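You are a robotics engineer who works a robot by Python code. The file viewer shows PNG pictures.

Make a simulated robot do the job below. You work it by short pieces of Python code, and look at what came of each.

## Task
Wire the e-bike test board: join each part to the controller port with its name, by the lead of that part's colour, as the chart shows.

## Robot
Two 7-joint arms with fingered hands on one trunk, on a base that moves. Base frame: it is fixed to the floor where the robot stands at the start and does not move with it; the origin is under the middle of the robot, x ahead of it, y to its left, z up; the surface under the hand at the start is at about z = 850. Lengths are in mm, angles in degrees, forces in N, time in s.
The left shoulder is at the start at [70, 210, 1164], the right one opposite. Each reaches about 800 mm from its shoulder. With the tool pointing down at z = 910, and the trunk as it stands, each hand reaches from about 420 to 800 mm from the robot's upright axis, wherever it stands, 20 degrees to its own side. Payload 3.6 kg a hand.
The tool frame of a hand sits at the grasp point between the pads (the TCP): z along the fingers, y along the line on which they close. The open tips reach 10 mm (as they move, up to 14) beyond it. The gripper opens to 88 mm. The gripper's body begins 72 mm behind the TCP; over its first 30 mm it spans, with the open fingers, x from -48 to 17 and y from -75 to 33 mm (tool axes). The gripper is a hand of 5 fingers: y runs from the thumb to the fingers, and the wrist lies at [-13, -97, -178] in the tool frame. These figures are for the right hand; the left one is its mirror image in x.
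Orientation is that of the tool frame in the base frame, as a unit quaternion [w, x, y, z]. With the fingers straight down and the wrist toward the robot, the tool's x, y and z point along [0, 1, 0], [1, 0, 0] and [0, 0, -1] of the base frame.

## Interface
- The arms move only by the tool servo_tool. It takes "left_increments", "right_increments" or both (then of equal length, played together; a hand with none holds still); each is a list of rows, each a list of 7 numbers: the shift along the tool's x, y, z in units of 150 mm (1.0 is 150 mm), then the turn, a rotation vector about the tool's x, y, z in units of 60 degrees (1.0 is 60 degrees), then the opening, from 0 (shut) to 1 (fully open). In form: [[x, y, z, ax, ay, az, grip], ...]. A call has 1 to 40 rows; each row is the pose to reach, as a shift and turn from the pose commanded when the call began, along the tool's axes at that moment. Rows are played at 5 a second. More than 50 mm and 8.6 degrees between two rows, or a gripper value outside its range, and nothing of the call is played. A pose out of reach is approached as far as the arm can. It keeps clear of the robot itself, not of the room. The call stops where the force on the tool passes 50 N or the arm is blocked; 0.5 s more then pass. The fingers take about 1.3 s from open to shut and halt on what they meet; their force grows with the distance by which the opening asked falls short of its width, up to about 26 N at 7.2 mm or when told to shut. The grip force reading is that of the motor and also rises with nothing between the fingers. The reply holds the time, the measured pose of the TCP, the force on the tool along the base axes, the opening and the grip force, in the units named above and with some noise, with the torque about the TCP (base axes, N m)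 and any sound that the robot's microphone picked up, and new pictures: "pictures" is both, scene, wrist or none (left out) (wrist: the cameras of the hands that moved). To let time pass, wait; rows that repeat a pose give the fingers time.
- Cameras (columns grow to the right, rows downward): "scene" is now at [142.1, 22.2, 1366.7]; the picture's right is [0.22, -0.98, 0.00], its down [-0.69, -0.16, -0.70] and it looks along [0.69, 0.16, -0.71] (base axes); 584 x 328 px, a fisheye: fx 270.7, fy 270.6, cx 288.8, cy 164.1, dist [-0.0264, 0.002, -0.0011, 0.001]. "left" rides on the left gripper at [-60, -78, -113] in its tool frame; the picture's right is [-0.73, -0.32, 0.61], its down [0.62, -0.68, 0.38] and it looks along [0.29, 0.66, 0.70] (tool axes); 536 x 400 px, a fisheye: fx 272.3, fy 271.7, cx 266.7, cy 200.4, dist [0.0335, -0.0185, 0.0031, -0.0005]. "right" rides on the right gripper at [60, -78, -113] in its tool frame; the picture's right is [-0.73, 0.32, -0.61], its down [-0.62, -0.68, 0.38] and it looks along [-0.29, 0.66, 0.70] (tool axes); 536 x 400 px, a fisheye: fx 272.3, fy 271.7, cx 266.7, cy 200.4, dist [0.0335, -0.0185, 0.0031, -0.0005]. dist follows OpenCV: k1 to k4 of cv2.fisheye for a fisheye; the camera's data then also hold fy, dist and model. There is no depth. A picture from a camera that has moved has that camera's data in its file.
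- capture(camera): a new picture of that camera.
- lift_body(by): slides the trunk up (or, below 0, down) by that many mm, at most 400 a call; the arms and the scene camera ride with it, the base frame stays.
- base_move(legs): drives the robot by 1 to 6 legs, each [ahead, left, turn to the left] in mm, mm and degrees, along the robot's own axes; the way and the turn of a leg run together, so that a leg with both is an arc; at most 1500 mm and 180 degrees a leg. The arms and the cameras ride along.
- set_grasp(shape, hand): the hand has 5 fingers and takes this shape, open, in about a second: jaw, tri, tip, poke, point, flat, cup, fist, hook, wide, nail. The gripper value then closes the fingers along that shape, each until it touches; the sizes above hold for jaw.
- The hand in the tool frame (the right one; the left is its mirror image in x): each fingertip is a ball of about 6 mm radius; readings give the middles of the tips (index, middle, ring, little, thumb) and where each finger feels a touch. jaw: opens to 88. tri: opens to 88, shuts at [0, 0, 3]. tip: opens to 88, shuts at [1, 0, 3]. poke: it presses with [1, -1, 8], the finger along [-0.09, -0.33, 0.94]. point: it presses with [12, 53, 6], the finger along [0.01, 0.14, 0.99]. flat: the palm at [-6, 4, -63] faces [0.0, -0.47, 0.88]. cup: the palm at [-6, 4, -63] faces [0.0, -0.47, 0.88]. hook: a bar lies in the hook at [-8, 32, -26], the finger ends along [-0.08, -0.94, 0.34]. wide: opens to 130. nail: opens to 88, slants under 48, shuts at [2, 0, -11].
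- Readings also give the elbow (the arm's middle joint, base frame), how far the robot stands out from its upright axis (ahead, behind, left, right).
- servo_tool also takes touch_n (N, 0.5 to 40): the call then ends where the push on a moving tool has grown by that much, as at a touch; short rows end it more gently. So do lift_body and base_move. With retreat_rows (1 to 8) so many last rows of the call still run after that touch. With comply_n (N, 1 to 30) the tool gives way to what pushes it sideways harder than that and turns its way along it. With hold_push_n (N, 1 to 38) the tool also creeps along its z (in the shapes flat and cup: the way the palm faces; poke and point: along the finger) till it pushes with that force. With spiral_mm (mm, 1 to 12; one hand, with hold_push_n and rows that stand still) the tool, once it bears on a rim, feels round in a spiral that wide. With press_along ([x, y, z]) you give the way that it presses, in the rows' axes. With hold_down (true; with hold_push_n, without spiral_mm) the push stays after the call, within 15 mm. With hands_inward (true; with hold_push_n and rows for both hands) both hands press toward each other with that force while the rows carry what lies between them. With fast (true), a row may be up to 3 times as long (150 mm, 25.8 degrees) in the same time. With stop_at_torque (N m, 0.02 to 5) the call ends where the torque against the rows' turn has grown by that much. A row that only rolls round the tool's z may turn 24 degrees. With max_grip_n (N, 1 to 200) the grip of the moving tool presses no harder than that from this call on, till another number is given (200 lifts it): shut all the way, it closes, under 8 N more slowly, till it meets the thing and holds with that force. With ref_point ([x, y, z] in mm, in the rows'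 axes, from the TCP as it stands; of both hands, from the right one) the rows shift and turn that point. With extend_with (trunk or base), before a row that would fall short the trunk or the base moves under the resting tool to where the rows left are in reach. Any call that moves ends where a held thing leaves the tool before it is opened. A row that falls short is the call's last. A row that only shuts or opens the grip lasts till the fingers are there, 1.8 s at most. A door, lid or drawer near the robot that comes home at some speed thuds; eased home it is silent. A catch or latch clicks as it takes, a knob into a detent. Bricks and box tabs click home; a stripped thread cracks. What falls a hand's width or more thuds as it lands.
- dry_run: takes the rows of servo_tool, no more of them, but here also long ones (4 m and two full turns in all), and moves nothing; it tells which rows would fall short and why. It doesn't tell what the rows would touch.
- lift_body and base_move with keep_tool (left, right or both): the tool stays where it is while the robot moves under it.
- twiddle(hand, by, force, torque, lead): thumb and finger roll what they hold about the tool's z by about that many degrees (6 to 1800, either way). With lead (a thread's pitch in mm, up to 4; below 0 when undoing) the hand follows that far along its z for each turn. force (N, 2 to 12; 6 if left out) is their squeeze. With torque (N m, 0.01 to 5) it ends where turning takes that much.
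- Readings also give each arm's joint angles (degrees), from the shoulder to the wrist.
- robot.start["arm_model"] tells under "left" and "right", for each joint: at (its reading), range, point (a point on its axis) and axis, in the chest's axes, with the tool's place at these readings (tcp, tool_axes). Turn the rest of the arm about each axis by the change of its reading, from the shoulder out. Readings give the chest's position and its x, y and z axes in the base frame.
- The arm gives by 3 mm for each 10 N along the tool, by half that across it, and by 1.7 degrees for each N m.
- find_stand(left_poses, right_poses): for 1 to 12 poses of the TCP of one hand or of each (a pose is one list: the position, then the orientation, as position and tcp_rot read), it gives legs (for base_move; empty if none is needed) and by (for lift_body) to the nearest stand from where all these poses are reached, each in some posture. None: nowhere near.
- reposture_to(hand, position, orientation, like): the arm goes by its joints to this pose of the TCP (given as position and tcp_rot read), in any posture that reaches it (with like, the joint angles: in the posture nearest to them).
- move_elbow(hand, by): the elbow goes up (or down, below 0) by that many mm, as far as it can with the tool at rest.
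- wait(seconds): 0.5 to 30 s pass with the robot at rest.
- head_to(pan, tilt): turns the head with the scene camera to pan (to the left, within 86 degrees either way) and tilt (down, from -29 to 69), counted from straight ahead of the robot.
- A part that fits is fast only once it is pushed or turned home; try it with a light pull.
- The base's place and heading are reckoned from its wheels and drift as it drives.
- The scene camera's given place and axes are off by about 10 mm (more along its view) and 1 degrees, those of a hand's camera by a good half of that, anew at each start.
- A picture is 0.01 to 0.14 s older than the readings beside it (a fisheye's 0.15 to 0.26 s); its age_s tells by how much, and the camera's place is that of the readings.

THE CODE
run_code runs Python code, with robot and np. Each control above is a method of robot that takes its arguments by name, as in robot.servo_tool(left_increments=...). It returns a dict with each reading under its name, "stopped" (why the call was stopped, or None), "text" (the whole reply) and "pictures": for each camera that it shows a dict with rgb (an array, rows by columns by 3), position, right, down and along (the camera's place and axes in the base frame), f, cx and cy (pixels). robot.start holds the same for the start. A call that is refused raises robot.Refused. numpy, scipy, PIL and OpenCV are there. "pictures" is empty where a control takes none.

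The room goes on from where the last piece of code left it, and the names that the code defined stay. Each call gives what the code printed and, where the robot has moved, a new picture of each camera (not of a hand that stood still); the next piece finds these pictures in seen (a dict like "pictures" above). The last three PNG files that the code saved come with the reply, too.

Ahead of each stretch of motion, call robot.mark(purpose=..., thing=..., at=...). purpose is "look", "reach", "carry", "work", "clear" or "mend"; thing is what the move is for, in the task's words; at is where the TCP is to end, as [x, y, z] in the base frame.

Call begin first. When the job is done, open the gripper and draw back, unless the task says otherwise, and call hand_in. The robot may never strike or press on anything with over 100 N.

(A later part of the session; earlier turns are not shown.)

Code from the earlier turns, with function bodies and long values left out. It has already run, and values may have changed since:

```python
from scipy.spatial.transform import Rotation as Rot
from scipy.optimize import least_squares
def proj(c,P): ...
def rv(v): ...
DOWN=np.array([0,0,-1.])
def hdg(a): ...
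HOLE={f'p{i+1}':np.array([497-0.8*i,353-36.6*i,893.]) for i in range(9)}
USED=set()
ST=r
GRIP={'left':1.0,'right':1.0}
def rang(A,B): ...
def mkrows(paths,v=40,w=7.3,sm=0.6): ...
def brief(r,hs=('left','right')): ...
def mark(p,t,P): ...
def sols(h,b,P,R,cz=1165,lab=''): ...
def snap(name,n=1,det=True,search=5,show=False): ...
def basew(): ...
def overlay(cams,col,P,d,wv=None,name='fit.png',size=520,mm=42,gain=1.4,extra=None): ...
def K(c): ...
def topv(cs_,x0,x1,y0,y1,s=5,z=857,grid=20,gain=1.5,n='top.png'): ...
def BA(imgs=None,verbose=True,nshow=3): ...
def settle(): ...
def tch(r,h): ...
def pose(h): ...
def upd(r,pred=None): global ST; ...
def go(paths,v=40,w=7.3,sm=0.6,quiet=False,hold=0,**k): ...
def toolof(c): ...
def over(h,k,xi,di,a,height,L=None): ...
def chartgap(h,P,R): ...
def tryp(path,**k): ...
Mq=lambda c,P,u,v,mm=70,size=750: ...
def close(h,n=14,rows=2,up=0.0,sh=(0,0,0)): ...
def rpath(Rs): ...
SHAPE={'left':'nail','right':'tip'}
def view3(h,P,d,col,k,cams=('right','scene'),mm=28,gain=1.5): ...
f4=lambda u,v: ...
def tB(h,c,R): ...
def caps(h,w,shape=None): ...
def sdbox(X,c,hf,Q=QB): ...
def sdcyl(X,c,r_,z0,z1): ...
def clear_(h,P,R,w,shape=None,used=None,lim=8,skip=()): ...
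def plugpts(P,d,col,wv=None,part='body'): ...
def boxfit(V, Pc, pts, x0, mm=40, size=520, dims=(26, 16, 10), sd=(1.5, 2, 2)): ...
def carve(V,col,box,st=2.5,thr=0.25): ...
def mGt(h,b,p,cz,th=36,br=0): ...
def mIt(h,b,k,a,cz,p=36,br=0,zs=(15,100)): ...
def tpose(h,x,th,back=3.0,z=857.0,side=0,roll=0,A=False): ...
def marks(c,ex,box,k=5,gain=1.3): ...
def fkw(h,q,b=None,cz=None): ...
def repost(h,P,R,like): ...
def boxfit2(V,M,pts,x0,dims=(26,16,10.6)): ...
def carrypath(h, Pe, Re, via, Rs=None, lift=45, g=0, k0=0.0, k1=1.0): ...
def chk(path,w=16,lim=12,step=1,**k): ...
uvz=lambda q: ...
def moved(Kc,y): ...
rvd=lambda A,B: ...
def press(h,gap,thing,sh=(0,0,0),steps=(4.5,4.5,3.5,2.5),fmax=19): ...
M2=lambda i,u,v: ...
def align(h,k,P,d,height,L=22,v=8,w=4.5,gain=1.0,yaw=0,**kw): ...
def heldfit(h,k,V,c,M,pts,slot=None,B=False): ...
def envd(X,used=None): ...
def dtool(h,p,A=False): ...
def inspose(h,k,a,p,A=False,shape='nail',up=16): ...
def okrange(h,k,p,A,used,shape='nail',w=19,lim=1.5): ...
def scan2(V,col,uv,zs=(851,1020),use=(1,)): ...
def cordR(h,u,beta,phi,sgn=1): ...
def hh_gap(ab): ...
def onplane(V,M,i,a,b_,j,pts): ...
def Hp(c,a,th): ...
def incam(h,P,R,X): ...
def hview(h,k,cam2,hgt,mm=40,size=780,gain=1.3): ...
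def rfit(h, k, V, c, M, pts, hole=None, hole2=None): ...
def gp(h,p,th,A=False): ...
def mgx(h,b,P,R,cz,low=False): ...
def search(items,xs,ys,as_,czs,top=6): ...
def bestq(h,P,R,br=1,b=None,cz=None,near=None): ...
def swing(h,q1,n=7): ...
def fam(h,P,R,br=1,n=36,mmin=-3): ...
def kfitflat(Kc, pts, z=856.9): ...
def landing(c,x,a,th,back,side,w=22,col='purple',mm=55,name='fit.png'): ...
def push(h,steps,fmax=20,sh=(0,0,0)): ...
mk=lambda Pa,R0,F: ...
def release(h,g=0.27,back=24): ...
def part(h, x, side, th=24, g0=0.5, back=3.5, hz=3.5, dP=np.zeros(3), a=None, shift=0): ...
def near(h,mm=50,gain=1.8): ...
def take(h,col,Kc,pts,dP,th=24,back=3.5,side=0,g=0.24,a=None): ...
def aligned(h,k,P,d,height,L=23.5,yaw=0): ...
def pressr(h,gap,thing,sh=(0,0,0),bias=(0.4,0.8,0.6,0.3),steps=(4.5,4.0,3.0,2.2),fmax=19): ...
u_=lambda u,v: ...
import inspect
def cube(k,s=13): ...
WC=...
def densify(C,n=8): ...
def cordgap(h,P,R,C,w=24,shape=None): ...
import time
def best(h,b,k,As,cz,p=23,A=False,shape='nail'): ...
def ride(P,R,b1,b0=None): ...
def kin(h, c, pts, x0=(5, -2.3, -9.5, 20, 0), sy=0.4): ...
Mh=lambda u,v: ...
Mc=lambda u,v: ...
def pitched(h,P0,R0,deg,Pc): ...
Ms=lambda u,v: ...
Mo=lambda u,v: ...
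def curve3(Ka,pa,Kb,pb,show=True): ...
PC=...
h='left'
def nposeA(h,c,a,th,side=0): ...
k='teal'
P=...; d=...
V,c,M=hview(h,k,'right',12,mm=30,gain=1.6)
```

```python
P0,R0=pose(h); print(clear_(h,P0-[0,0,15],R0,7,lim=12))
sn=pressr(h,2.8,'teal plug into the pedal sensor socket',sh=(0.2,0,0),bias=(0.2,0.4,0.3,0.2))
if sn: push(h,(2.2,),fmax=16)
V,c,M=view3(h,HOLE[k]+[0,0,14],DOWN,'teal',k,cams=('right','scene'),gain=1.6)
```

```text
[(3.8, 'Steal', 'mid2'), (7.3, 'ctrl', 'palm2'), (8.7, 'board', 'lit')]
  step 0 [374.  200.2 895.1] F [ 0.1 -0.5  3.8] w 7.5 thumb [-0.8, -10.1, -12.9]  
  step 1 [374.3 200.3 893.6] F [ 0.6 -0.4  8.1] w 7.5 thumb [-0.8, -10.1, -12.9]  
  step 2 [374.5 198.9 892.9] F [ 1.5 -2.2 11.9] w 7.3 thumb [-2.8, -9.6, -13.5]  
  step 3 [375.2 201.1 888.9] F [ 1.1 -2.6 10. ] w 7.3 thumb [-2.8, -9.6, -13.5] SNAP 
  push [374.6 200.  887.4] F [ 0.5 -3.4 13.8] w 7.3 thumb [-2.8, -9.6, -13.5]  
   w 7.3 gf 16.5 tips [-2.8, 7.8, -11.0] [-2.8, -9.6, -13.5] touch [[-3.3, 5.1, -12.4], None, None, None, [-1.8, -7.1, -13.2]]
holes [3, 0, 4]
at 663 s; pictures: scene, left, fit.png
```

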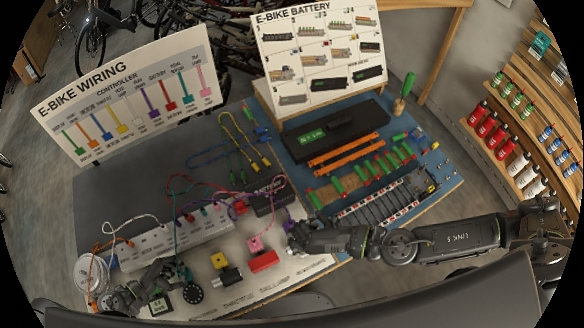

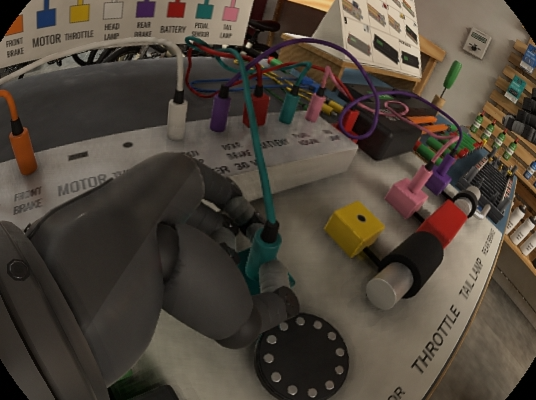

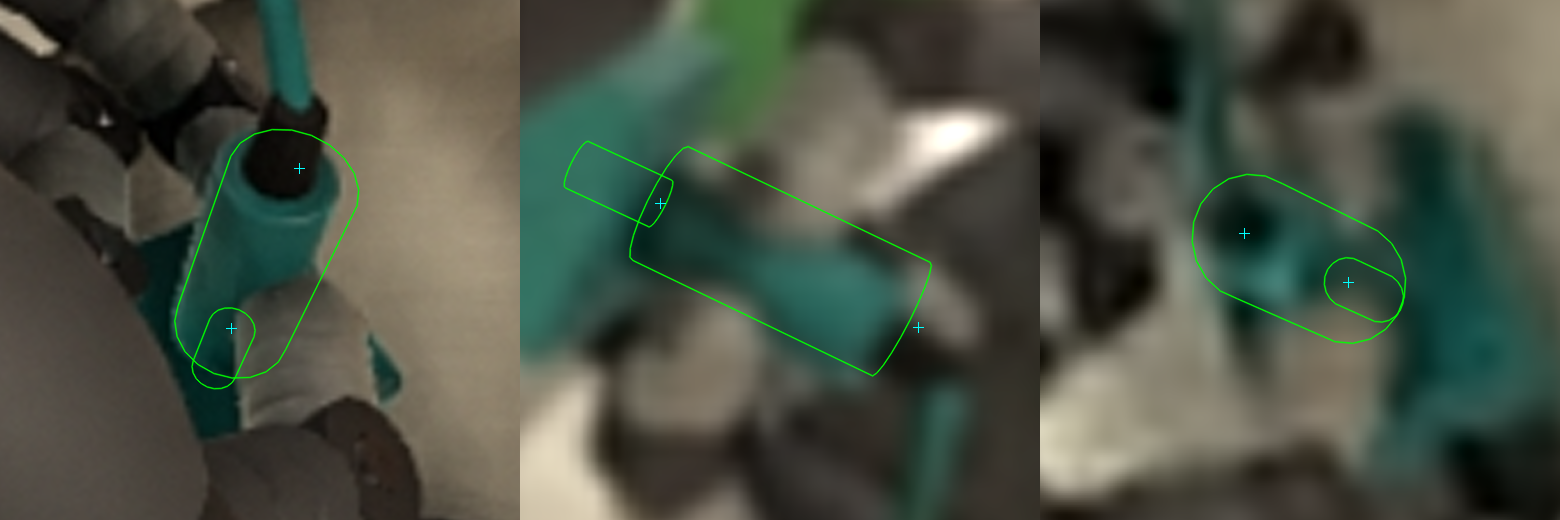

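```python
USED.add('teal'); t0=time.time()
def table(k,used,shape='nail',w=20,ths=((24,False),(32,False),(40,True),(46,True),(52,True))):
    for hh in ('left','right'):
        print('  ',k,hh,shape,' | '.join('%s%d %s'%('A' if A else 'B',th,okrange(hh,k,th,A,used,shape,w=w)) for th,A in ths))
print('now'); table('p4',USED); table('p1',USED); table('yellow',USED); table('green',USED)
print('with blue in'); U2=USED|{'p3','blue'}; table('p4',U2); table('p1',U2)
print('with p4,p1 in'); U3=USED|{'p4','p1','green','yellow'}
for k_ in ('p3','blue'): table(k_,U3,'tip',w=24,ths=((30,False),(37,False),(45,False),(45,True),(52,True)))
print(time.time()-t0)
```

```text
now
   p4 left nail B24 [(-160, -135), (-25, -20)] | B32 [(-160, -130), (-90, -80), (-55, -20), (90, 100)] | A40 [(-160, -125)] | A46 [(-160, -115)] | A52 [(-160, -100)]
   p4 right nail B24 [(-165, -150), (-45, -25)] | B32 [(-160, -125), (-105, -95), (-50, -25), (75, 85)] | A40 [(120, 120)] | A46 [(-160, -150), (110, 125)] | A52 [(-160, -140), (110, 135)]
   p1 left nail B24 [(-160, -75), (65, 90)] | B32 [(-160, -75), (60, 110)] | A40 [(-160, -90), (-35, -35)] | A46 [(-160, -75), (-45, -25)] | A52 [(-160, -25)]
   p1 right nail B24 [(-165, -140), (-75, -65), (-35, -25), (70, 115)] | B32 [(-160, -140), (-75, -65), (-45, -25), (65, 115)] | A40 [(-160, -115), (120, 120)] | A46 [(-160, -105), (-80, -60), (110, 125)] | A52 [(-160, -50), (110, 135)]
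   yellow left nail B24 [(-75, 85), (120, 140)] | B32 [(-75, 140)] | A40 [(-115, -115), (-75, -60), (105, 120), (135, 135)] | A46 [(-135, -60), (90, 165)] | A52 [(-180, -175), (-150, -50), (85, 175)]
   yellow right nail B24 [(-140, 20), (55, 70)] | B32 [(-140, 70)] | A40 [(-120, -110), (60, 70), (110, 115)] | A46 [(-170, -95), (55, 130)] | A52 [(-180, -90), (50, 145), (175, 175)]
   green left nail B24 [(-60, -55), (-20, 95), (120, 135)] | B32 [(-110, -105), (-60, -40), (-20, 140)] | A40 [(-115, -115), (-75, -65), (-45, -40), (105, 145)] | A46 [(-135, 165)] | A52 [(-180, -175), (-150, 175)]
   green right nail B24 [(-130, -125), (-105, -105), (-85, 30), (50, 70)] | B32 [(-175, -170), (-130, -105), (-85, 70)] | A40 [(-135, -110), (35, 70), (110, 115)] | A46 [(-170, 130)] | A52 [(-180, 150), (170, 175)]
with blue in
   p4 left nail B24 [] | B32 [(-90, -80), (90, 100)] | A40 [(-125, -125)] | A46 [(-130, -115)] | A52 [(-135, -115)]
   p4 right nail B24 [] | B32 [(-105, -95), (75, 85)] | A40 [(120, 120)] | A46 [(110, 125)] | A52 [(110, 135)]
   p1 left nail B24 [(-85, -75)] | B32 [(-160, -160), (-95, -75), (90, 100)] | A40 [(-160, -95)] | A46 [(-160, -95), (-30, -25)] | A52 [(-160, -95), (-30, -25)]
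   p1 right nail B24 [(-165, -160)] | B32 [(-160, -150), (-75, -65), (75, 85)] | A40 [(-160, -160), (-145, -135), (120, 120)] | A46 [(-160, -135), (-60, -60), (110, 125)] | A52 [(-160, -135), (-60, -50), (110, 135)]
with p4,p1 in
   p3 left tip B30 [(-180, -180), (-90, -85), (0, 0), (90, 95)] | B37 [(-180, -180), (-105, -65), (0, 0), (75, 110)] | B45 [(-180, -180), (-115, -60), (0, 0), (65, 120)] | A45 [(-130, -110), (50, 70)] | A52 [(-135, -110), (45, 70)]
   p3 right tip B30 [(85, 85), (175, 175)] | B37 [(-115, -85), (-5, -5), (65, 100), (175, 175)] | B45 [(-120, -65), (60, 115), (175, 175)] | A45 [(-70, -55), (110, 125)] | A52 [(-70, -50), (110, 130)]
   blue left tip B30 [(165, 175)] | B37 [(95, 105), (165, 175)] | B45 [(90, 115), (165, 175)] | A45 [(155, 165)] | A52 [(65, 80), (150, 165)]
   blue right tip B30 [(165, 175)] | B37 [(95, 100), (165, 175)] | B45 [(85, 105), (165, 170)] | A45 [(125, 125), (170, 170)] | A52 [(115, 135)]
39.182204723358154
at 663 s; pictures: none, as the robot has not moved
```

```python
xB1=np.array([652,-145,856,268.]); xB2=np.array([684,-150,856,267.])
Pg,Rg_=tpose('left',xB1,37,back=3,z=856.8); Pi,Ri=inspose('left','p3',-2,37,False,'tip',up=16); Pi2=Pi+[0,0,30]
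XS=[40,80,120,160]; YS=[-120,-80,-40,0,40,80,120,160,200]; AS=[-40,-30,-20,-10,0,10]
print('grasp'); o1=search([('left',Pg,Rg_)],XS,YS,AS,[1319],top=10)
print('p3'); o2=search([('left',Pi,Ri),('left',Pi2,Ri)],XS,YS,AS,[1319],top=10)
print('both'); o3=search([('left',Pg,Rg_),('left',Pi,Ri),('left',Pi2,Ri)],XS,YS,AS,[1319],top=10)
b=basew(); sols('left',b,Pg,Rg_,1319,'here grasp'); sols('left',b,Pi,Ri,1319,'here p3')
```

```text
grasp
   (63, (40, -120, -20), 1319, [63])
   (60, (40, -120, -30), 1319, [60])
   (60, (40, -80, -20), 1319, [60])
   (58, (40, -80, -30), 1319, [58])
   (58, (80, -120, -20), 1319, [58])
   (56, (80, -120, -10), 1319, [56])
   (55, (40, -80, -40), 1319, [55])
   (55, (40, -40, -40), 1319, [55])
   (55, (40, -40, -30), 1319, [55])
   (55, (80, -80, -20), 1319, [55])
p3
   (52, (40, -80, 10), 1319, [55, 52])
   (50, (80, -120, 10), 1319, [50, 51])
   (49, (40, -120, 10), 1319, [49, 49])
   (48, (40, -120, 0), 1319, [48, 50])
   (47, (40, -80, 0), 1319, [52, 47])
   (47, (80, -120, 0), 1319, [49, 47])
   (46, (40, -40, 10), 1319, [51, 46])
   (46, (120, -120, 10), 1319, [51, 46])
   (45, (80, -80, 10), 1319, [50, 45])
   (44, (40, -80, -10), 1319, [47, 44])
both
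   (44, (40, -80, -10), 1319, [46, 47, 44])
   (43, (80, -120, 0), 1319, [43, 49, 47])
   (39, (160, -120, 10), 1319, [39, 46, 41])
   (38, (80, -120, -10), 1319, [56, 38, 38])
   (37, (40, -120, -10), 1319, [52, 37, 42])
   (36, (40, -120, 0), 1319, [36, 48, 50])
   (36, (80, -80, 0), 1319, [36, 46, 41])
   (35, (120, -80, -10), 1319, [52, 40, 35])
   (34, (120, -120, 0), 1319, [47, 34, 37])
   (34, (120, -120, 10), 1319, [34, 51, 46])
here grasp | m -9 q [  44   15  -75   61 -173   31  -71] E [ 286  262 -211] | m 39 q [ 52  16 -90  61   7 -30 124] E [ 307  266 -186]
here p3 | m 23 q [ -38   86  -33  120   95   36 -104] E [ 65 514 -42] | m 23 q [-38  86 -33 120 -85 -36  76] E [ 65 514 -42]
at 663 s; pictures: none, as the robot has not moved
```

```python
h='left'; release(h,0.27,22)
P0,R0=pose(h); P1=P0-R0[:,2]*20+[0,0,10]; P2=P0-R0[:,2]*34+[0,0,70]
print([clear_(h,Pq,R0,24,lim=6,skip=('plug_teal',)) for Pq in (P0,P1,P2)])
Ph=Pg+[0,0,50]; print(rang(R0,Rg_), Rot.from_matrix(Rg_@R0.T).as_rotvec(degrees=True)); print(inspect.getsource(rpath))
def turnpath(R0,R1,long=False):
    v=Rot.from_matrix(R1@R0.T).as_rotvec(); a=np.linalg.norm(v)
    if long: v=v*(a-2*np.pi)/a
    return [rv(v*t)@R0 for t in (1/3,2/3)]
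for long in (False,True):
    Rs=turnpath(R0,Rg_,long); F_,an=rpath([R0]+Rs+[Rg_])
    pts=[(P2,0),(np.array([450,190,1040.]),0.2),(np.array([530,110,1050.]),0.45),(np.array([600,10,1040.]),0.72),(np.array([645,-100,995.]),0.95),(Ph+[0,0,25],1),(Ph,1)]
    path=[(P1,R0,0.27)]+[(P,F_(t),0.27) for P,t in pts]; print(long,round(an),[np.round(R[:,2],1).tolist() for _,R,_ in path]); tryp({h:path},v=34,w=8)
```

```text
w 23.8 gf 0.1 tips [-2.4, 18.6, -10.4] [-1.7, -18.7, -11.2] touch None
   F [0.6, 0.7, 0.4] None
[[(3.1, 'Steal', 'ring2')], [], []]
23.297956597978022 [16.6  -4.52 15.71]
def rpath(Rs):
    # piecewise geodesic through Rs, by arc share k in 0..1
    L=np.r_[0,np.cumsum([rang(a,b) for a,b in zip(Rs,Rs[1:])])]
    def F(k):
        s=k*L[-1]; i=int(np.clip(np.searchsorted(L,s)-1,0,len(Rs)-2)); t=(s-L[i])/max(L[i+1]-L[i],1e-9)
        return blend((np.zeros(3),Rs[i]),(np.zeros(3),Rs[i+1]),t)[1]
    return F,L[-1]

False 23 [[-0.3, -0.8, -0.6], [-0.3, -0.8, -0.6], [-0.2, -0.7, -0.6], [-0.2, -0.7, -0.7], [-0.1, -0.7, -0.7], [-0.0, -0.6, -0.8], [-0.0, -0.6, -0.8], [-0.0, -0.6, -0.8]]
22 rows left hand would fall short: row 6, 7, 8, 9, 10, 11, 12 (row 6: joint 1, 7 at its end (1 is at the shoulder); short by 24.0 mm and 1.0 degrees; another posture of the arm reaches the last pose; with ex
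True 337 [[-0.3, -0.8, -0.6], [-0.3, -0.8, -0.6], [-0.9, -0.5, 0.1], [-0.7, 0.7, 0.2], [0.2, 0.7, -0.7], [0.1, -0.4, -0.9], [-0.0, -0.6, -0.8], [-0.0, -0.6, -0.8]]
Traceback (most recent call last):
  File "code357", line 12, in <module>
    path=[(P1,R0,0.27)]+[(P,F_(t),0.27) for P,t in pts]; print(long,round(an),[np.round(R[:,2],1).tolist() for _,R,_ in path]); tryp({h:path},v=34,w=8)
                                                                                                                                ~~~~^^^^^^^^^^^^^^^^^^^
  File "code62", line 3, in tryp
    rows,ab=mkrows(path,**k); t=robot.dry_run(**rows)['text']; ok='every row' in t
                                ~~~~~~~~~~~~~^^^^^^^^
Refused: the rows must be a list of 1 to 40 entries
at 665 s; pictures: scene, left
```

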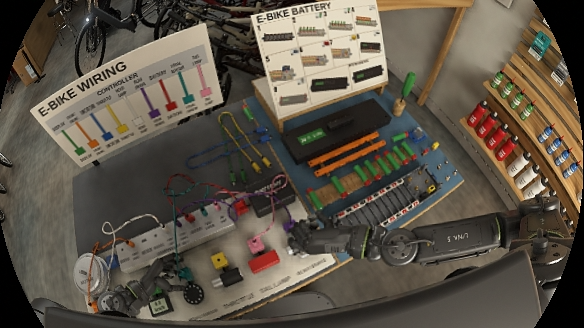

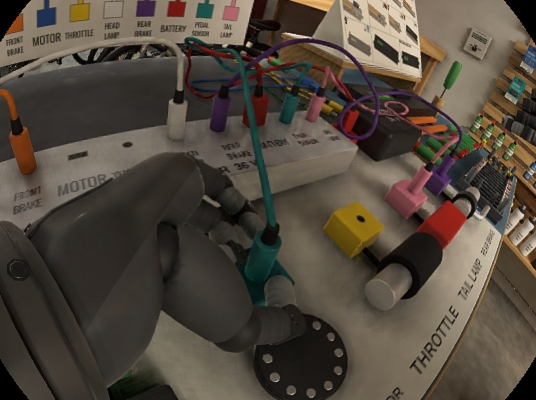

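```python
def dry(path,**k):
    rows,ab=mkrows(path,**k); t=robot.dry_run(**rows)['text']; return 'every row' in t,t.split('\n')[0][:150]
F_,an=rpath([R0,Rg_]); good=[]
for yaw in (0,-25,25,50):
  for pit in (0,-20,20):
    for name,mid in (('direct',[[450,190,1010],[530,110,1020],[600,10,1010]]),('out',[[470,230,1010],[600,190,1020],[650,40,1000]])):
        def Rm(t,w): 
            R=rv([0,0,np.radians(yaw*w)])@F_(t); return pitched(h,np.zeros(3),R,pit*w,np.zeros(3))[1]
        path=[(P1,R0,0.27),(P2,R0,0.27)]+[(np.array(p,float),Rm(t,w),0.27) for p,t,w in zip(mid,(0.3,0.6,0.9),(0.8,1,0.7))]+[(np.array([648,-110,975.]),Rg_,0.27),(Ph,Rg_,0.27),(Pg,Rg_,0.27)]
        try: ok,t=dry({h:path},v=38,w=8)
        except Exception as e: ok,t=False,str(e)
        print(yaw,pit,name,ok,'' if ok else t[27:120])
        if ok: good.append((yaw,pit,name,path))
```

```text
0 0 direct False  row 6, 7, 8, 9, 10 (row 6: joint 1, 7 at its end (1 is at the shoulder); short by 35.0 mm an
0 0 out False  row 6, 7, 8, 9, 10, 12, 13, 14, 15, 16, 17, 18, 19, 20, 21, 22, 23 (row 6: joint 1, 7 at its
0 -20 direct True 
0 -20 out True 
0 20 direct False  row 5, 6, 7, 8, 9, 10, 11, 12, 13, 14, 15 (row 5: joint 1, 7 at its end (1 is at the shoulde
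0 20 out False  row 5, 6, 7, 8, 9, 10, 11, 12, 13, 14, 15, 16, 17 (row 5: joint 1, 7 at its end (1 is at the
-25 0 direct False  row 8 (row 8: joint 7 at its end (1 is at the shoulder); short by 5.0 mm and 0.0 degrees; an
-25 0 out True 
-25 -20 direct True 
-25 -20 out True 
-25 20 direct False  row 6, 7, 8, 9, 10, 11, 12, 13, 14, 15, 16, 17, 18, 19, 20, 21, 22 (row 6: joint 1, 7 at its
-25 20 out False  row 7, 8, 9, 10, 11, 12, 13, 14, 16, 17, 18, 19, 20, 21, 22, 23, 24 (row 7: joint 1, 7 at it
25 0 direct False  row 5, 6, 7, 8, 9, 10, 11, 12, 13 (row 5: joint 1, 7 at its end (1 is at the shoulder); shor
25 0 out False  row 6, 7, 8, 9, 10, 11, 12, 13, 14 (row 6: joint 1, 7 at its end (1 is at the shoulder); sho
25 -20 direct True 
25 -20 out True 
25 20 direct False  row 5, 6, 7, 8, 9, 10, 11, 12, 13, 14, 15, 16, 17 (row 5: joint 1, 7 at its end (1 is at the
25 20 out False  row 5, 6, 7, 8, 9, 10, 11, 12, 13, 14, 15, 16, 17, 18, 19 (row 5: joint 1, 7 at its end (1 i
50 0 direct False  row 6, 7, 8, 9, 10, 11, 12, 13, 14, 15, 16, 17 (row 6: joint 1, 7 at its end (1 is at the sh
50 0 out False  row 6, 7, 8, 9, 10, 11, 12, 13, 14, 15, 16, 17 (row 6: joint 1, 7 at its end (1 is at the sh
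50 -20 direct False  row 7, 8 (row 7: joint 1, 7 at its end (1 is at the shoulder); short by 6.0 mm and 3.0 degre
50 -20 out False  row 8, 9 (row 8: joint 1, 7 at its end (1 is at the shoulder); short by 8.0 mm and 4.0 degre
50 20 direct False  row 5, 6, 7, 8, 9, 10, 11, 12, 13, 14, 15, 16, 17, 18, 19, 20 (row 5: joint 1, 7 at its end 
50 20 out False  row 5, 6, 7, 8, 9, 10, 11, 12, 13, 14, 15, 16, 17, 18, 19, 20, 21 (row 5: joint 1, 7 at its
at 665 s; pictures: scene
```

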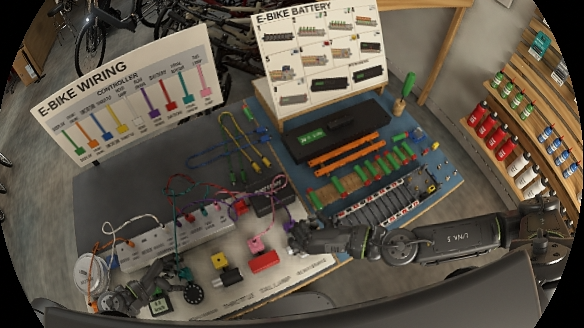

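```python
path=[g_[3] for g_ in good if g_[:3]==(0,-20,'direct')][0][:-2]+[(Ph+[0,0,15],Rg_,0.27)]
TC2=np.array([[375,211,925],[430,185,955],[490,160,968],[555,135,960]],float)
rows,ab=mkrows({h:path},v=36,w=8)
for P,R in ab[h]: print(np.round(P),cordgap(h,P,R,PC),cordgap(h,P,R,WC),cordgap(h,P,R,TC2),clear_(h,P,R,24,lim=12)[:2])
print(hh_gap({'left':ab['left'],'right':[pose('right')]*len(ab['left'])}),dry({h:path},v=36,w=8))
```

```text
[375. 201. 890.] (91, 'idx3') (34, 'wrist') (23, 'th1') [(3.1, 'plug_teal', 'th1'), (4.7, 'Steal', 'ring2')]
[378. 209. 904.] (90, 'idx3') (34, 'wrist') (12, 'th1') [(4.1, 'plug_teal', 'th1'), (11.8, 'ctrl', 'palm2')]
[381. 218. 935.] (94, 'idx3') (45, 'wrist') (12, 'idx1') []
[387. 222. 967.] (101, 'idx3') (59, 'palm2') (34, 'idx1') []
[406. 213. 988.] (93, 'idx2') (64, 'palm2') (43, 'idx1') []
[ 435.  198. 1002.] (80, 'idx2') (54, 'ring') (47, 'idx1') []
[ 462.  177. 1011.] (70, 'ring') (34, 'lit') (46, 'idx1') []
[ 487.  153. 1015.] (55, 'lit') (30, 'lit') (39, 'lit') []
[ 512.  128. 1018.] (48, 'lit') (45, 'palm2') (33, 'lit') []
[ 536.  101. 1018.] (48, 'lit2') (62, 'palm2') (31, 'lit') []
[ 556.   72. 1016.] (52, 'lit2') (76, 'wrist') (39, 'lit2') []
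[ 577.   43. 1013.] (66, 'lit2') (89, 'wrist') (59, 'lit2') []
[ 596.   13. 1009.] (86, 'wrist') (109, 'wrist') (76, 'palm2') []
[ 611.  -18. 1002.] (88, 'wrist') (131, 'wrist') (88, 'wrist') []
[624. -50. 993.] (100, 'wrist') (157, 'wrist') (105, 'wrist') []
[637. -82. 983.] (119, 'wrist') (186, 'wrist') (129, 'wrist') []
[ 647. -110.  967.] (132, 'wrist') (209, 'wrist') (147, 'wrist') []
[ 651. -130.  942.] (120, 'wrist') (215, 'wrist') (147, 'wrist') []
[ 652. -139.  926.] (112, 'wrist') (217, 'wrist') (145, 'wrist') []
[ 653. -140.  924.] (111, 'wrist') (217, 'wrist') (145, 'wrist') []
[261, 264, 267, 268, 265, 260, 254, 244, 236, 231, 227, 227, 232, 228, 221, 217, 209, 201, 198, 198] (True, 'every row is in reach')
at 665 s; pictures: scene
```

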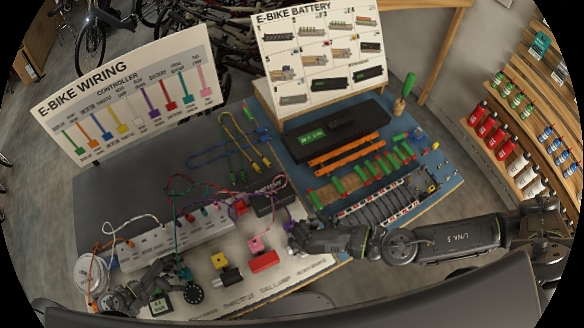

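```python
mark('clear','seated teal plug',P2); r=go({h:path[:2]},v=24,w=8,quiet=True)
mark('reach','blue lead, near plug',Pg); r=go({h:path[2:]},v=36,w=8)
r=upd(robot.set_grasp(shape='tip',hand=h)); SHAPE[h]='tip'; GRIP[h]=1.0; brief(r,[h])
c=snap(h,2); s=snap('scene',4); BA(verbose=False); Kc=K(c); Pq=np.array([668,-120,856.]); overlay([Kc],None,Pq,DOWN,mm=85,size=950,gain=1.8,extra=[xB1[:3],xB2[:3]]); M=lambda u,v:Mq(Kc,Pq,u,v,85,950); dP=pose(h)[0]-toolof(c)[0]; print(dP)
```

```text
t 670.5 stopped: None | base [72.3, 79.7, -21.8] chest z 1320.6
  >> left joints allow a turn about the tool's z of [90.0, -90.0]
  left [ 652.55 -140.82  923.21] F [0.2, -0.8, 0.6] w 24.1 gf 0.1 q [ 56  22 -87  75  14 -39 118]
t 671.4 stopped: None | base [72.3, 79.7, -21.8] chest z 1320.5
  left [ 652.46 -141.3   922.45] F [-0.7, -0.3, -0.4] w 85.9 gf 0.0 q [ 56  22 -87  75  14 -39 118]
[ 1.88 -0.27  0.63]
at 671 s; pictures: scene, left, fit.png
```

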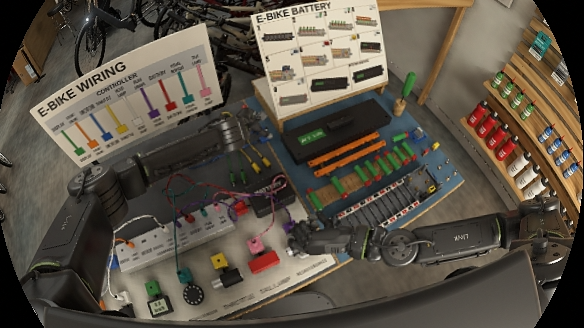

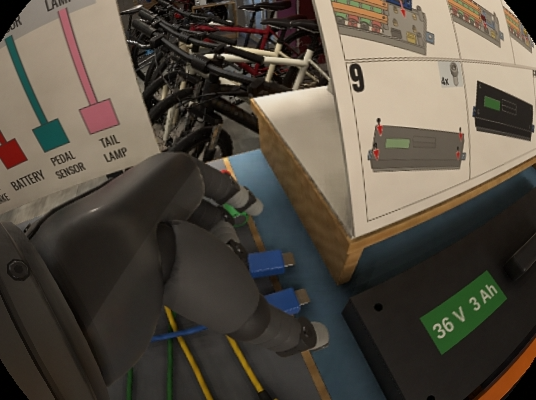

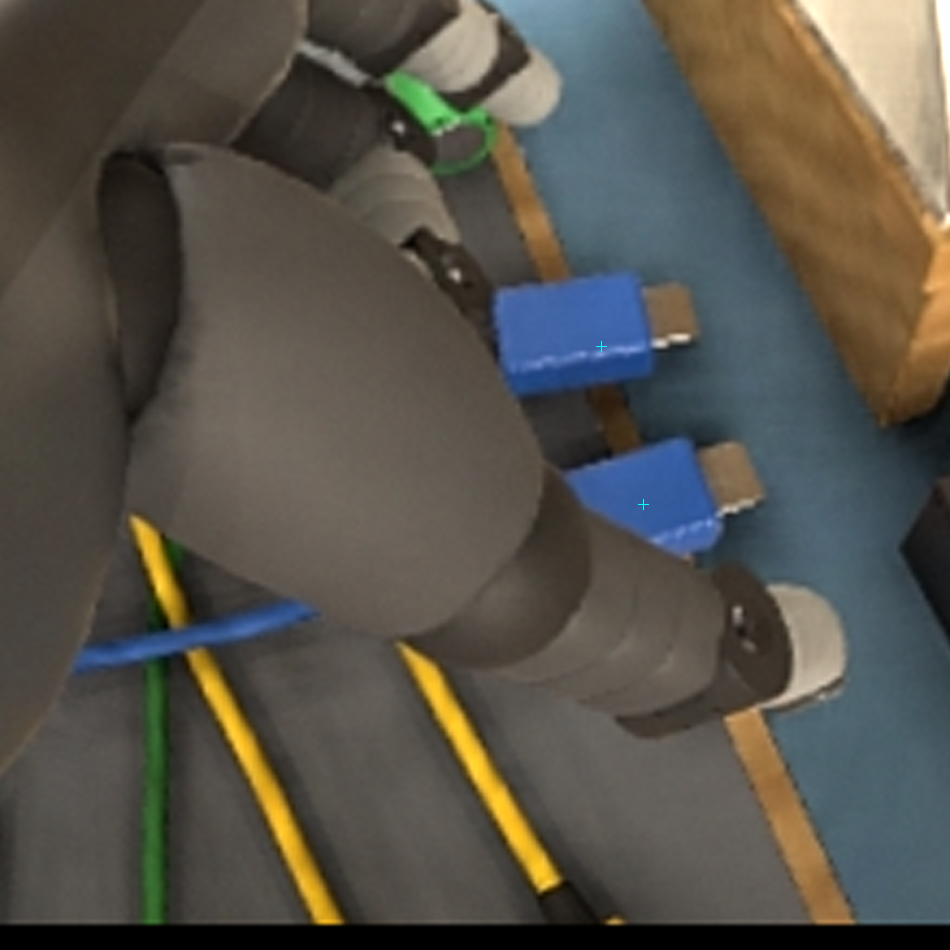

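```python
def cornerfit(Kc,pts,x0,z=856.1):
    # pts: ((along, left, up), pixel)
    def X(x,q): return np.r_[x[:2],z]+q[0]*hdg(x[2])+q[1]*hdg(x[2]+90)+[0,0,q[2]]
    o=least_squares(lambda x:np.ravel([proj(Kc,X(x,q))[0]-u for q,u in pts]),np.array(x0,float)); print(np.round(o.x,1),np.round(o.fun,1)); return np.array([o.x[0],o.x[1],z,o.x[2]])
x1=cornerfit(Kc,[((13.6,8,5.8),M(688,437)),((13.6,-8,5.8),M(722,517)),((23,5.5,2),M(744,440)),((23,-5.5,2),M(766,495)),((-13.6,8,5.8),M(552,478))][:4],(652,-145,268))
x2=cornerfit(Kc,[((13.6,8,5.8),M(636,272)),((13.6,-8,5.8),M(648,343)),((23,5.5,2),M(688,283)),((23,-5.5,2),M(697,333)),((-13.6,8,5.8),M(497,290)),((-13.6,-8,5.8),M(506,372))],(684,-150,268))
overlay([Kc],'blue',x1[:3],hdg(x1[3]),wv=hdg(x1[3]+90),mm=45,size=700,gain=1.8)
```

```text
[ 651.3 -142.   266.3] [ 0.1 -0.2 -0.   0.1 -0.2  0.1  0.2 -0. ]
[ 688.3 -146.1  257.9] [ 0.1 -0.3  1.1  0.2 -0.1  0.2  0.7  0.1 -1.1  0.7 -0.8 -1. ]
at 671 s; pictures: fit.png
```

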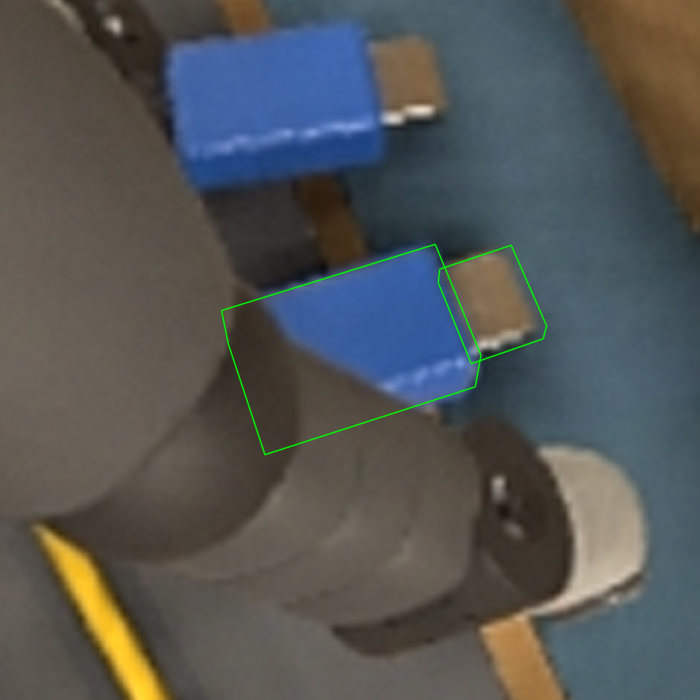

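```python
y=x1+np.r_[0.7*dP[:2],0,0]
Pg,Rg_=tpose(h,y,37,back=3,z=856.8); P0,R0=pose(h); print(clear_(h,Pg,Rg_,24,lim=15))
r=go({h:[(P0*0.5+Pg*0.5+[0,0,9],Rg_,0.5),(Pg+[0,0,18],Rg_,0.29)]},v=8,w=4,hold=1); settle()
c=snap(h,2); BA(verbose=False); Kc=K(c); Pt,Rt=toolof(c); dP=pose(h)[0]-Pt; print(dP)
overlay([Kc],'blue',x1[:3],hdg(x1[3]),wv=hdg(x1[3]+90),mm=40,size=800,gain=1.8); M=lambda u,v:Mq(Kc,x1[:3],u,v,40,800)
```

```text
[(-0.2, 'mat', 'idx1')]
t 674.7 stopped: None | base [72.3, 79.7, -21.8] chest z 1320.5
  >> left joints allow a turn about the tool's z of [70.0, -80.0]
  left [ 653.38 -137.04  877.62] F [-1.2, -0.4, 0.7] w 27.6 gf 0.1 q [ 52  20 -86  66  11 -31 117]
[ 1.56 -0.94 -1.8 ]
at 675 s; pictures: scene, left, fit.png
```

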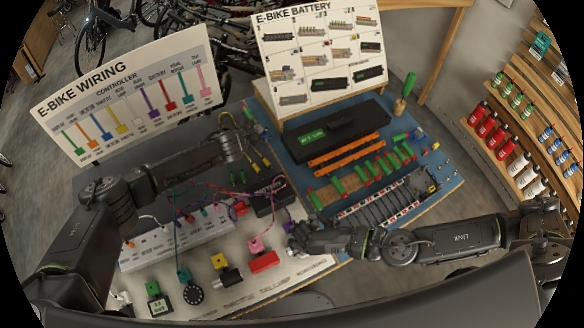

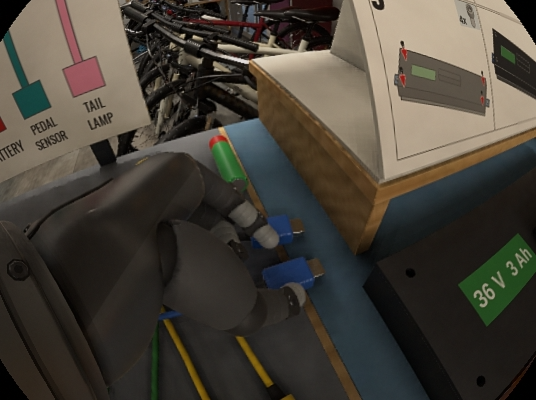

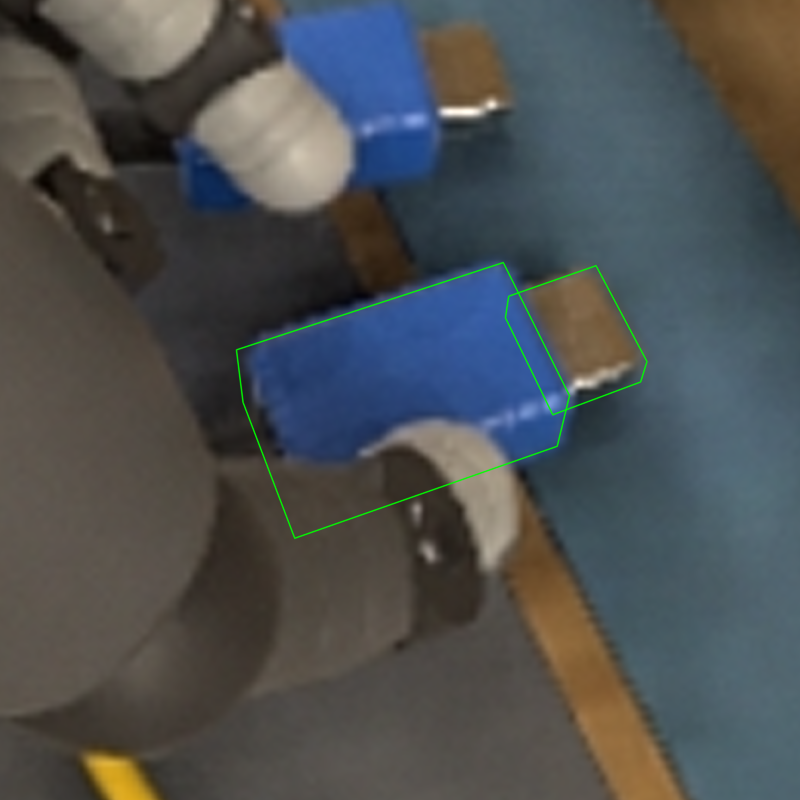

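```python
x3=cornerfit(Kc,[((13.6,8,5.8),M(504,262)),((13.6,-8,5.8),M(568,400)),((23,5.5,2),M(594,270)),((23,-5.5,2),M(639,364)),((-13.6,8,5.8),M(243,341))],x1[[0,1,3]])
y=0.4*x1+0.6*x3+np.r_[0.7*dP[:2],0,0]
Pg,Rg_=tpose(h,y,37,back=3,z=856.4); print(Pg-pose(h)[0])
r=go({h:[(Pg+[0,0,7],Rg_,0.28),(Pg,Rg_,0.28)]},v=4.5,sm=0.3,touch_n=2.5,quiet=True); print('tip z %.1f'%(pose(h)[0]+Rg_@[0,-.5,3])[2],r[h+'_force'],r.get(h+'_touch'))
r=close(h,n=18,up=0.3 if r['stopped'] else 0); settle(); tch(ST,h)
c=snap(h,2); BA(verbose=False); Kc=K(c); Pt,Rt=toolof(c)
overlay([Kc],'blue',x3[:3],hdg(x3[3]),wv=hdg(x3[3]+90),mm=35,size=700,gain=1.8); M=lambda u,v:Mq(Kc,x3[:3],u,v,35,700)
```

```text
[ 651.6 -142.3  265. ] [-0.   0.1 -0.2 -0.5  0.2  0.6  0.1 -0.2 -0.   0.1]
[  0.09  -1.35 -19.12]
tip z 857.0 [0.4, 0.0, -0.1] None
   w 13.6 gf 8.1 tips [-0.2, 12.2, 3.8] [0.1, -13.7, 1.9] touch [[-0.2, 9.6, 3.1], None, None, None, [-0.3, -9.2, 1.3]]
   F [0.1, 0.1, -0.1] None
   w 13.6 gf 7.7 tips [-0.2, 12.2, 3.8] [0.1, -13.7, 1.9] touch [[-0.1, 9.8, 3.0], None, None, None, [-0.1, -8.7, 2.1]]
at 679 s; pictures: scene, left, fit.png
```

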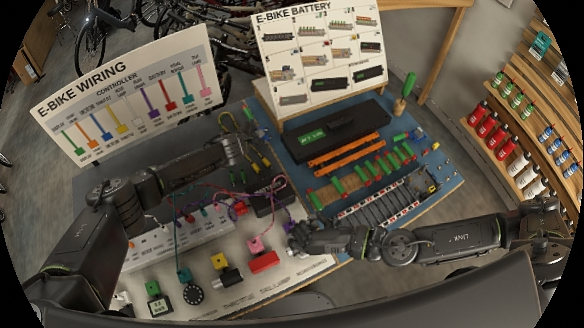

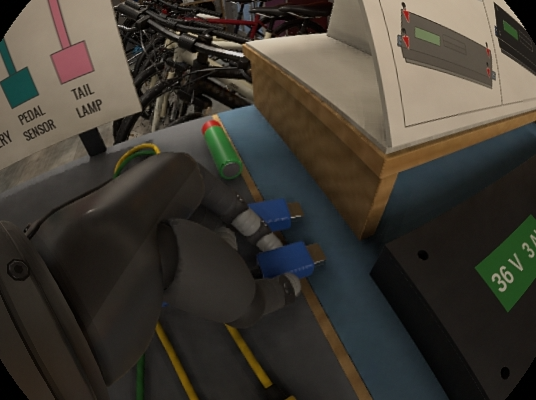

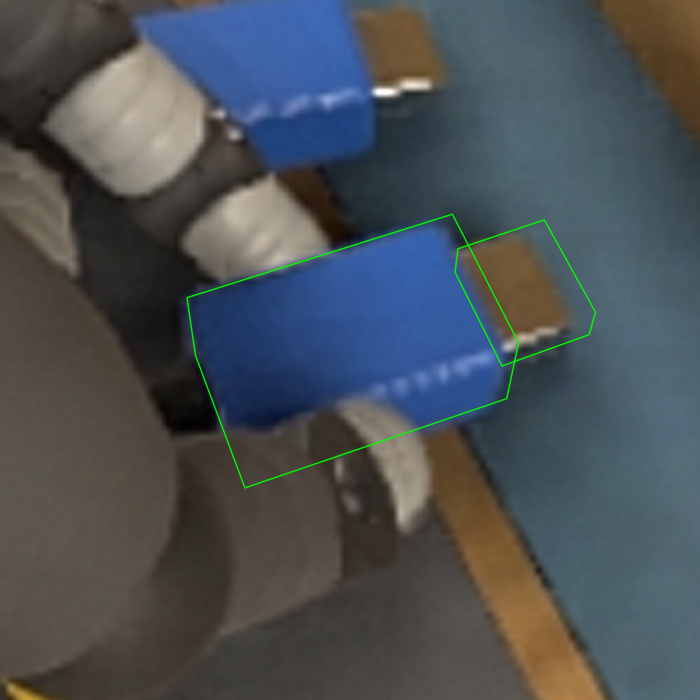

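```python
x4=cornerfit(Kc,[((13.6,8,5.8),M(441,219)),((13.6,-8,5.8),M(504,351)),((23,5.5,2),M(522,231)),((23,-5.5,2),M(571,325)),((-13.6,8,5.8),M(183,303))],x3[[0,1,3]])
ci=Rt.T@(x4[:3]-Pt); dti=Rt.T@hdg(x4[3]); print(ci,dti)
k='p3'; xi=np.r_[ci[0],-0.7,ci[2],37,0]; di=dtool(h,37)
Pe,Re=over(h,k,xi,di,-1.85,14,L=22.5); Pf,_=over(h,k,xi,di,-1.85,-11,L=22.5)
print(clear_(h,Pf,Re,13.6,lim=14),clear_(h,Pf,Re,22,lim=14),cordgap(h,Pf,Re,WC,14),cordgap(h,Pf,Re,TC2,14))
path,a_=carrypath(h,Pe,Re,[[650,-40,975],[625,120,1020],[545,250,1025],[500,277,1000],Pe+[0,0,30]],lift=55,k0=0.08,k1=0.85); print(a_)
rows,ab=mkrows({h:path},v=30,w=6)
for P,R in ab[h]: print(np.round(P),round(mgx(h,basew(),P,R,1319,True)),cordgap(h,P,R,PC,14),cordgap(h,P,R,WC,14),round(chartgap(h,P,R)),clear_(h,P,R,14,lim=20)[:2])
print(dry({h:path+[(Pf,Re,0)]},v=30,w=6))
```

```text
[ 651.3 -140.9  264.9] [-0.7  0.5 -0.2  0.   1.2  0.5  0.7 -1.1 -0.9 -0.1]
[-0.9  -0.43  5.9 ] [-0.8  -0.01  0.6 ]
[(5.8, 'plug_p2', 'th2'), (6.5, 'ctrl', 'th1')] [(3.6, 'plug_p2', 'th2'), (6.5, 'ctrl', 'th1')] (28, 'cam') (49, 'palm')
118.48028308147514
[ 654. -138.  862.] 40 (75, 'wrist') (196, 'wrist') 230 [(2.4, 'mat', 'idx1')]
[ 654. -138.  877.] 42 (83, 'wrist') (199, 'wrist') 231 [(17.9, 'mat', 'idx1')]
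[ 654. -135.  904.] 45 (98, 'wrist') (204, 'wrist') 233 []
[ 653. -119.  926.] 45 (108, 'wrist') (198, 'wrist') 236 []
[652. -94. 942.] 44 (109, 'wrist') (186, 'wrist') 239 []
[651. -72. 955.] 43 (110, 'wrist') (177, 'wrist') 242 []
[650. -53. 967.] 42 (112, 'wrist') (173, 'wrist') 246 []
[649. -33. 976.] 42 (113, 'wrist') (168, 'wrist') 251 []
[646. -13. 983.] 41 (112, 'wrist') (162, 'wrist') 257 []
[642.   8. 989.] 37 (110, 'th3') (155, 'wrist') 263 []
[639.  29. 994.] 34 (101, 'th3') (150, 'wrist') 269 []
[ 636.   50. 1000.] 31 (94, 'th3') (145, 'wrist') 276 []
[ 633.   70. 1006.] 28 (90, 'th3') (140, 'wrist') 283 []
[ 630.   91. 1012.] 25 (91, 'th2') (132, 'th3') 289 []
[ 626.  112. 1017.] 23 (93, 'th2') (120, 'th3') 296 []
[ 618.  131. 1020.] 20 (95, 'th2') (107, 'th3') 308 []
[ 607.  150. 1021.] 17 (94, 'th2') (94, 'th3') 322 []
[ 595.  168. 1022.] 15 (95, 'th1') (83, 'th3') 336 []
[ 584.  187. 1023.] 13 (95, 'idx2') (71, 'th2') 350 []
[ 572.  205. 1023.] 11 (95, 'idx2') (61, 'th2') 365 []
[ 561.  224. 1024.] 10 (100, 'idx2') (54, 'th1') 378 []
[ 549.  242. 1024.] 9 (106, 'idx2') (48, 'th1') 393 []
[ 532.  257. 1017.] 9 (105, 'idx2') (40, 'th1') 412 []
[ 510.  270. 1004.] 9 (104, 'idx2') (33, 'th1') 434 []
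[496. 277. 982.] 12 (101, 'idx2') (28, 'th1') 448 []
[491. 278. 955.] 16 (94, 'idx3') (32, 'th1') 451 []
[491. 278. 939.] 19 (92, 'idx3') (30, 'cam') 451 [(12.6, 'plug_p2', 'th1')]
[491. 278. 938.] 19 (92, 'idx3') (30, 'cam') 451 [(11.8, 'plug_p2', 'th1')]
(True, 'every row is in reach')
at 679 s; pictures: scene
```

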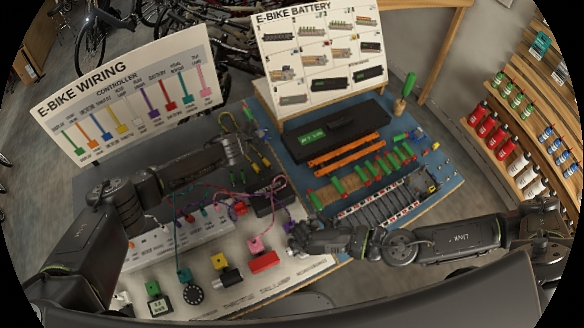

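```python
mark('carry','blue lead to port 3, MOTOR',Pe)
print([np.round(p[0]).tolist() for p in path]); i=next(i for i,p in enumerate(path) if p[0][1]>150); pa,pb=path[:i+1],path[i+1:]
r=go({h:pa},v=30,w=6); tch(r,h)
s=snap('scene',6); c=snap(h,2); BA(verbose=False); topv([s],500,840,-200,240,s=2.6,z=856,n='a.png',gain=1.8)
```

```text
[[654.0, -138.0, 915.0], [652.0, -78.0, 951.0], [650.0, -40.0, 975.0], [646.0, -17.0, 982.0], [636.0, 50.0, 1000.0], [626.0, 116.0, 1019.0], [625.0, 120.0, 1020.0], [591.0, 176.0, 1022.0], [554.0, 235.0, 1024.0], [545.0, 250.0, 1025.0], [505.0, 274.0, 1003.0], [500.0, 277.0, 1000.0], [491.0, 278.0, 968.0], [491.0, 278.0, 938.0]]
t 684.1 stopped: None | base [72.3, 79.7, -21.8] chest z 1320.0
  >> left_touch [[-0.9, 8.1, 3.0], None, None, None, [-1.6, -8.9, 2.8]]
  >> left joints allow a turn about the tool's z of [10.0, -50.0]
  left [ 590.91  175.61 1021.68] F [0.1, -0.7, 0.0] w 12.9 gf 7.7 q [  74   84 -111  129   -9  -28   55]
   w 12.9 gf 7.7 tips [-1.2, 12.7, 3.4] [-0.5, -13.6, 1.8] touch [[-0.9, 8.1, 3.0], None, None, None, [-1.6, -8.9, 2.8]]
at 684 s; pictures: scene, left, a.png
```

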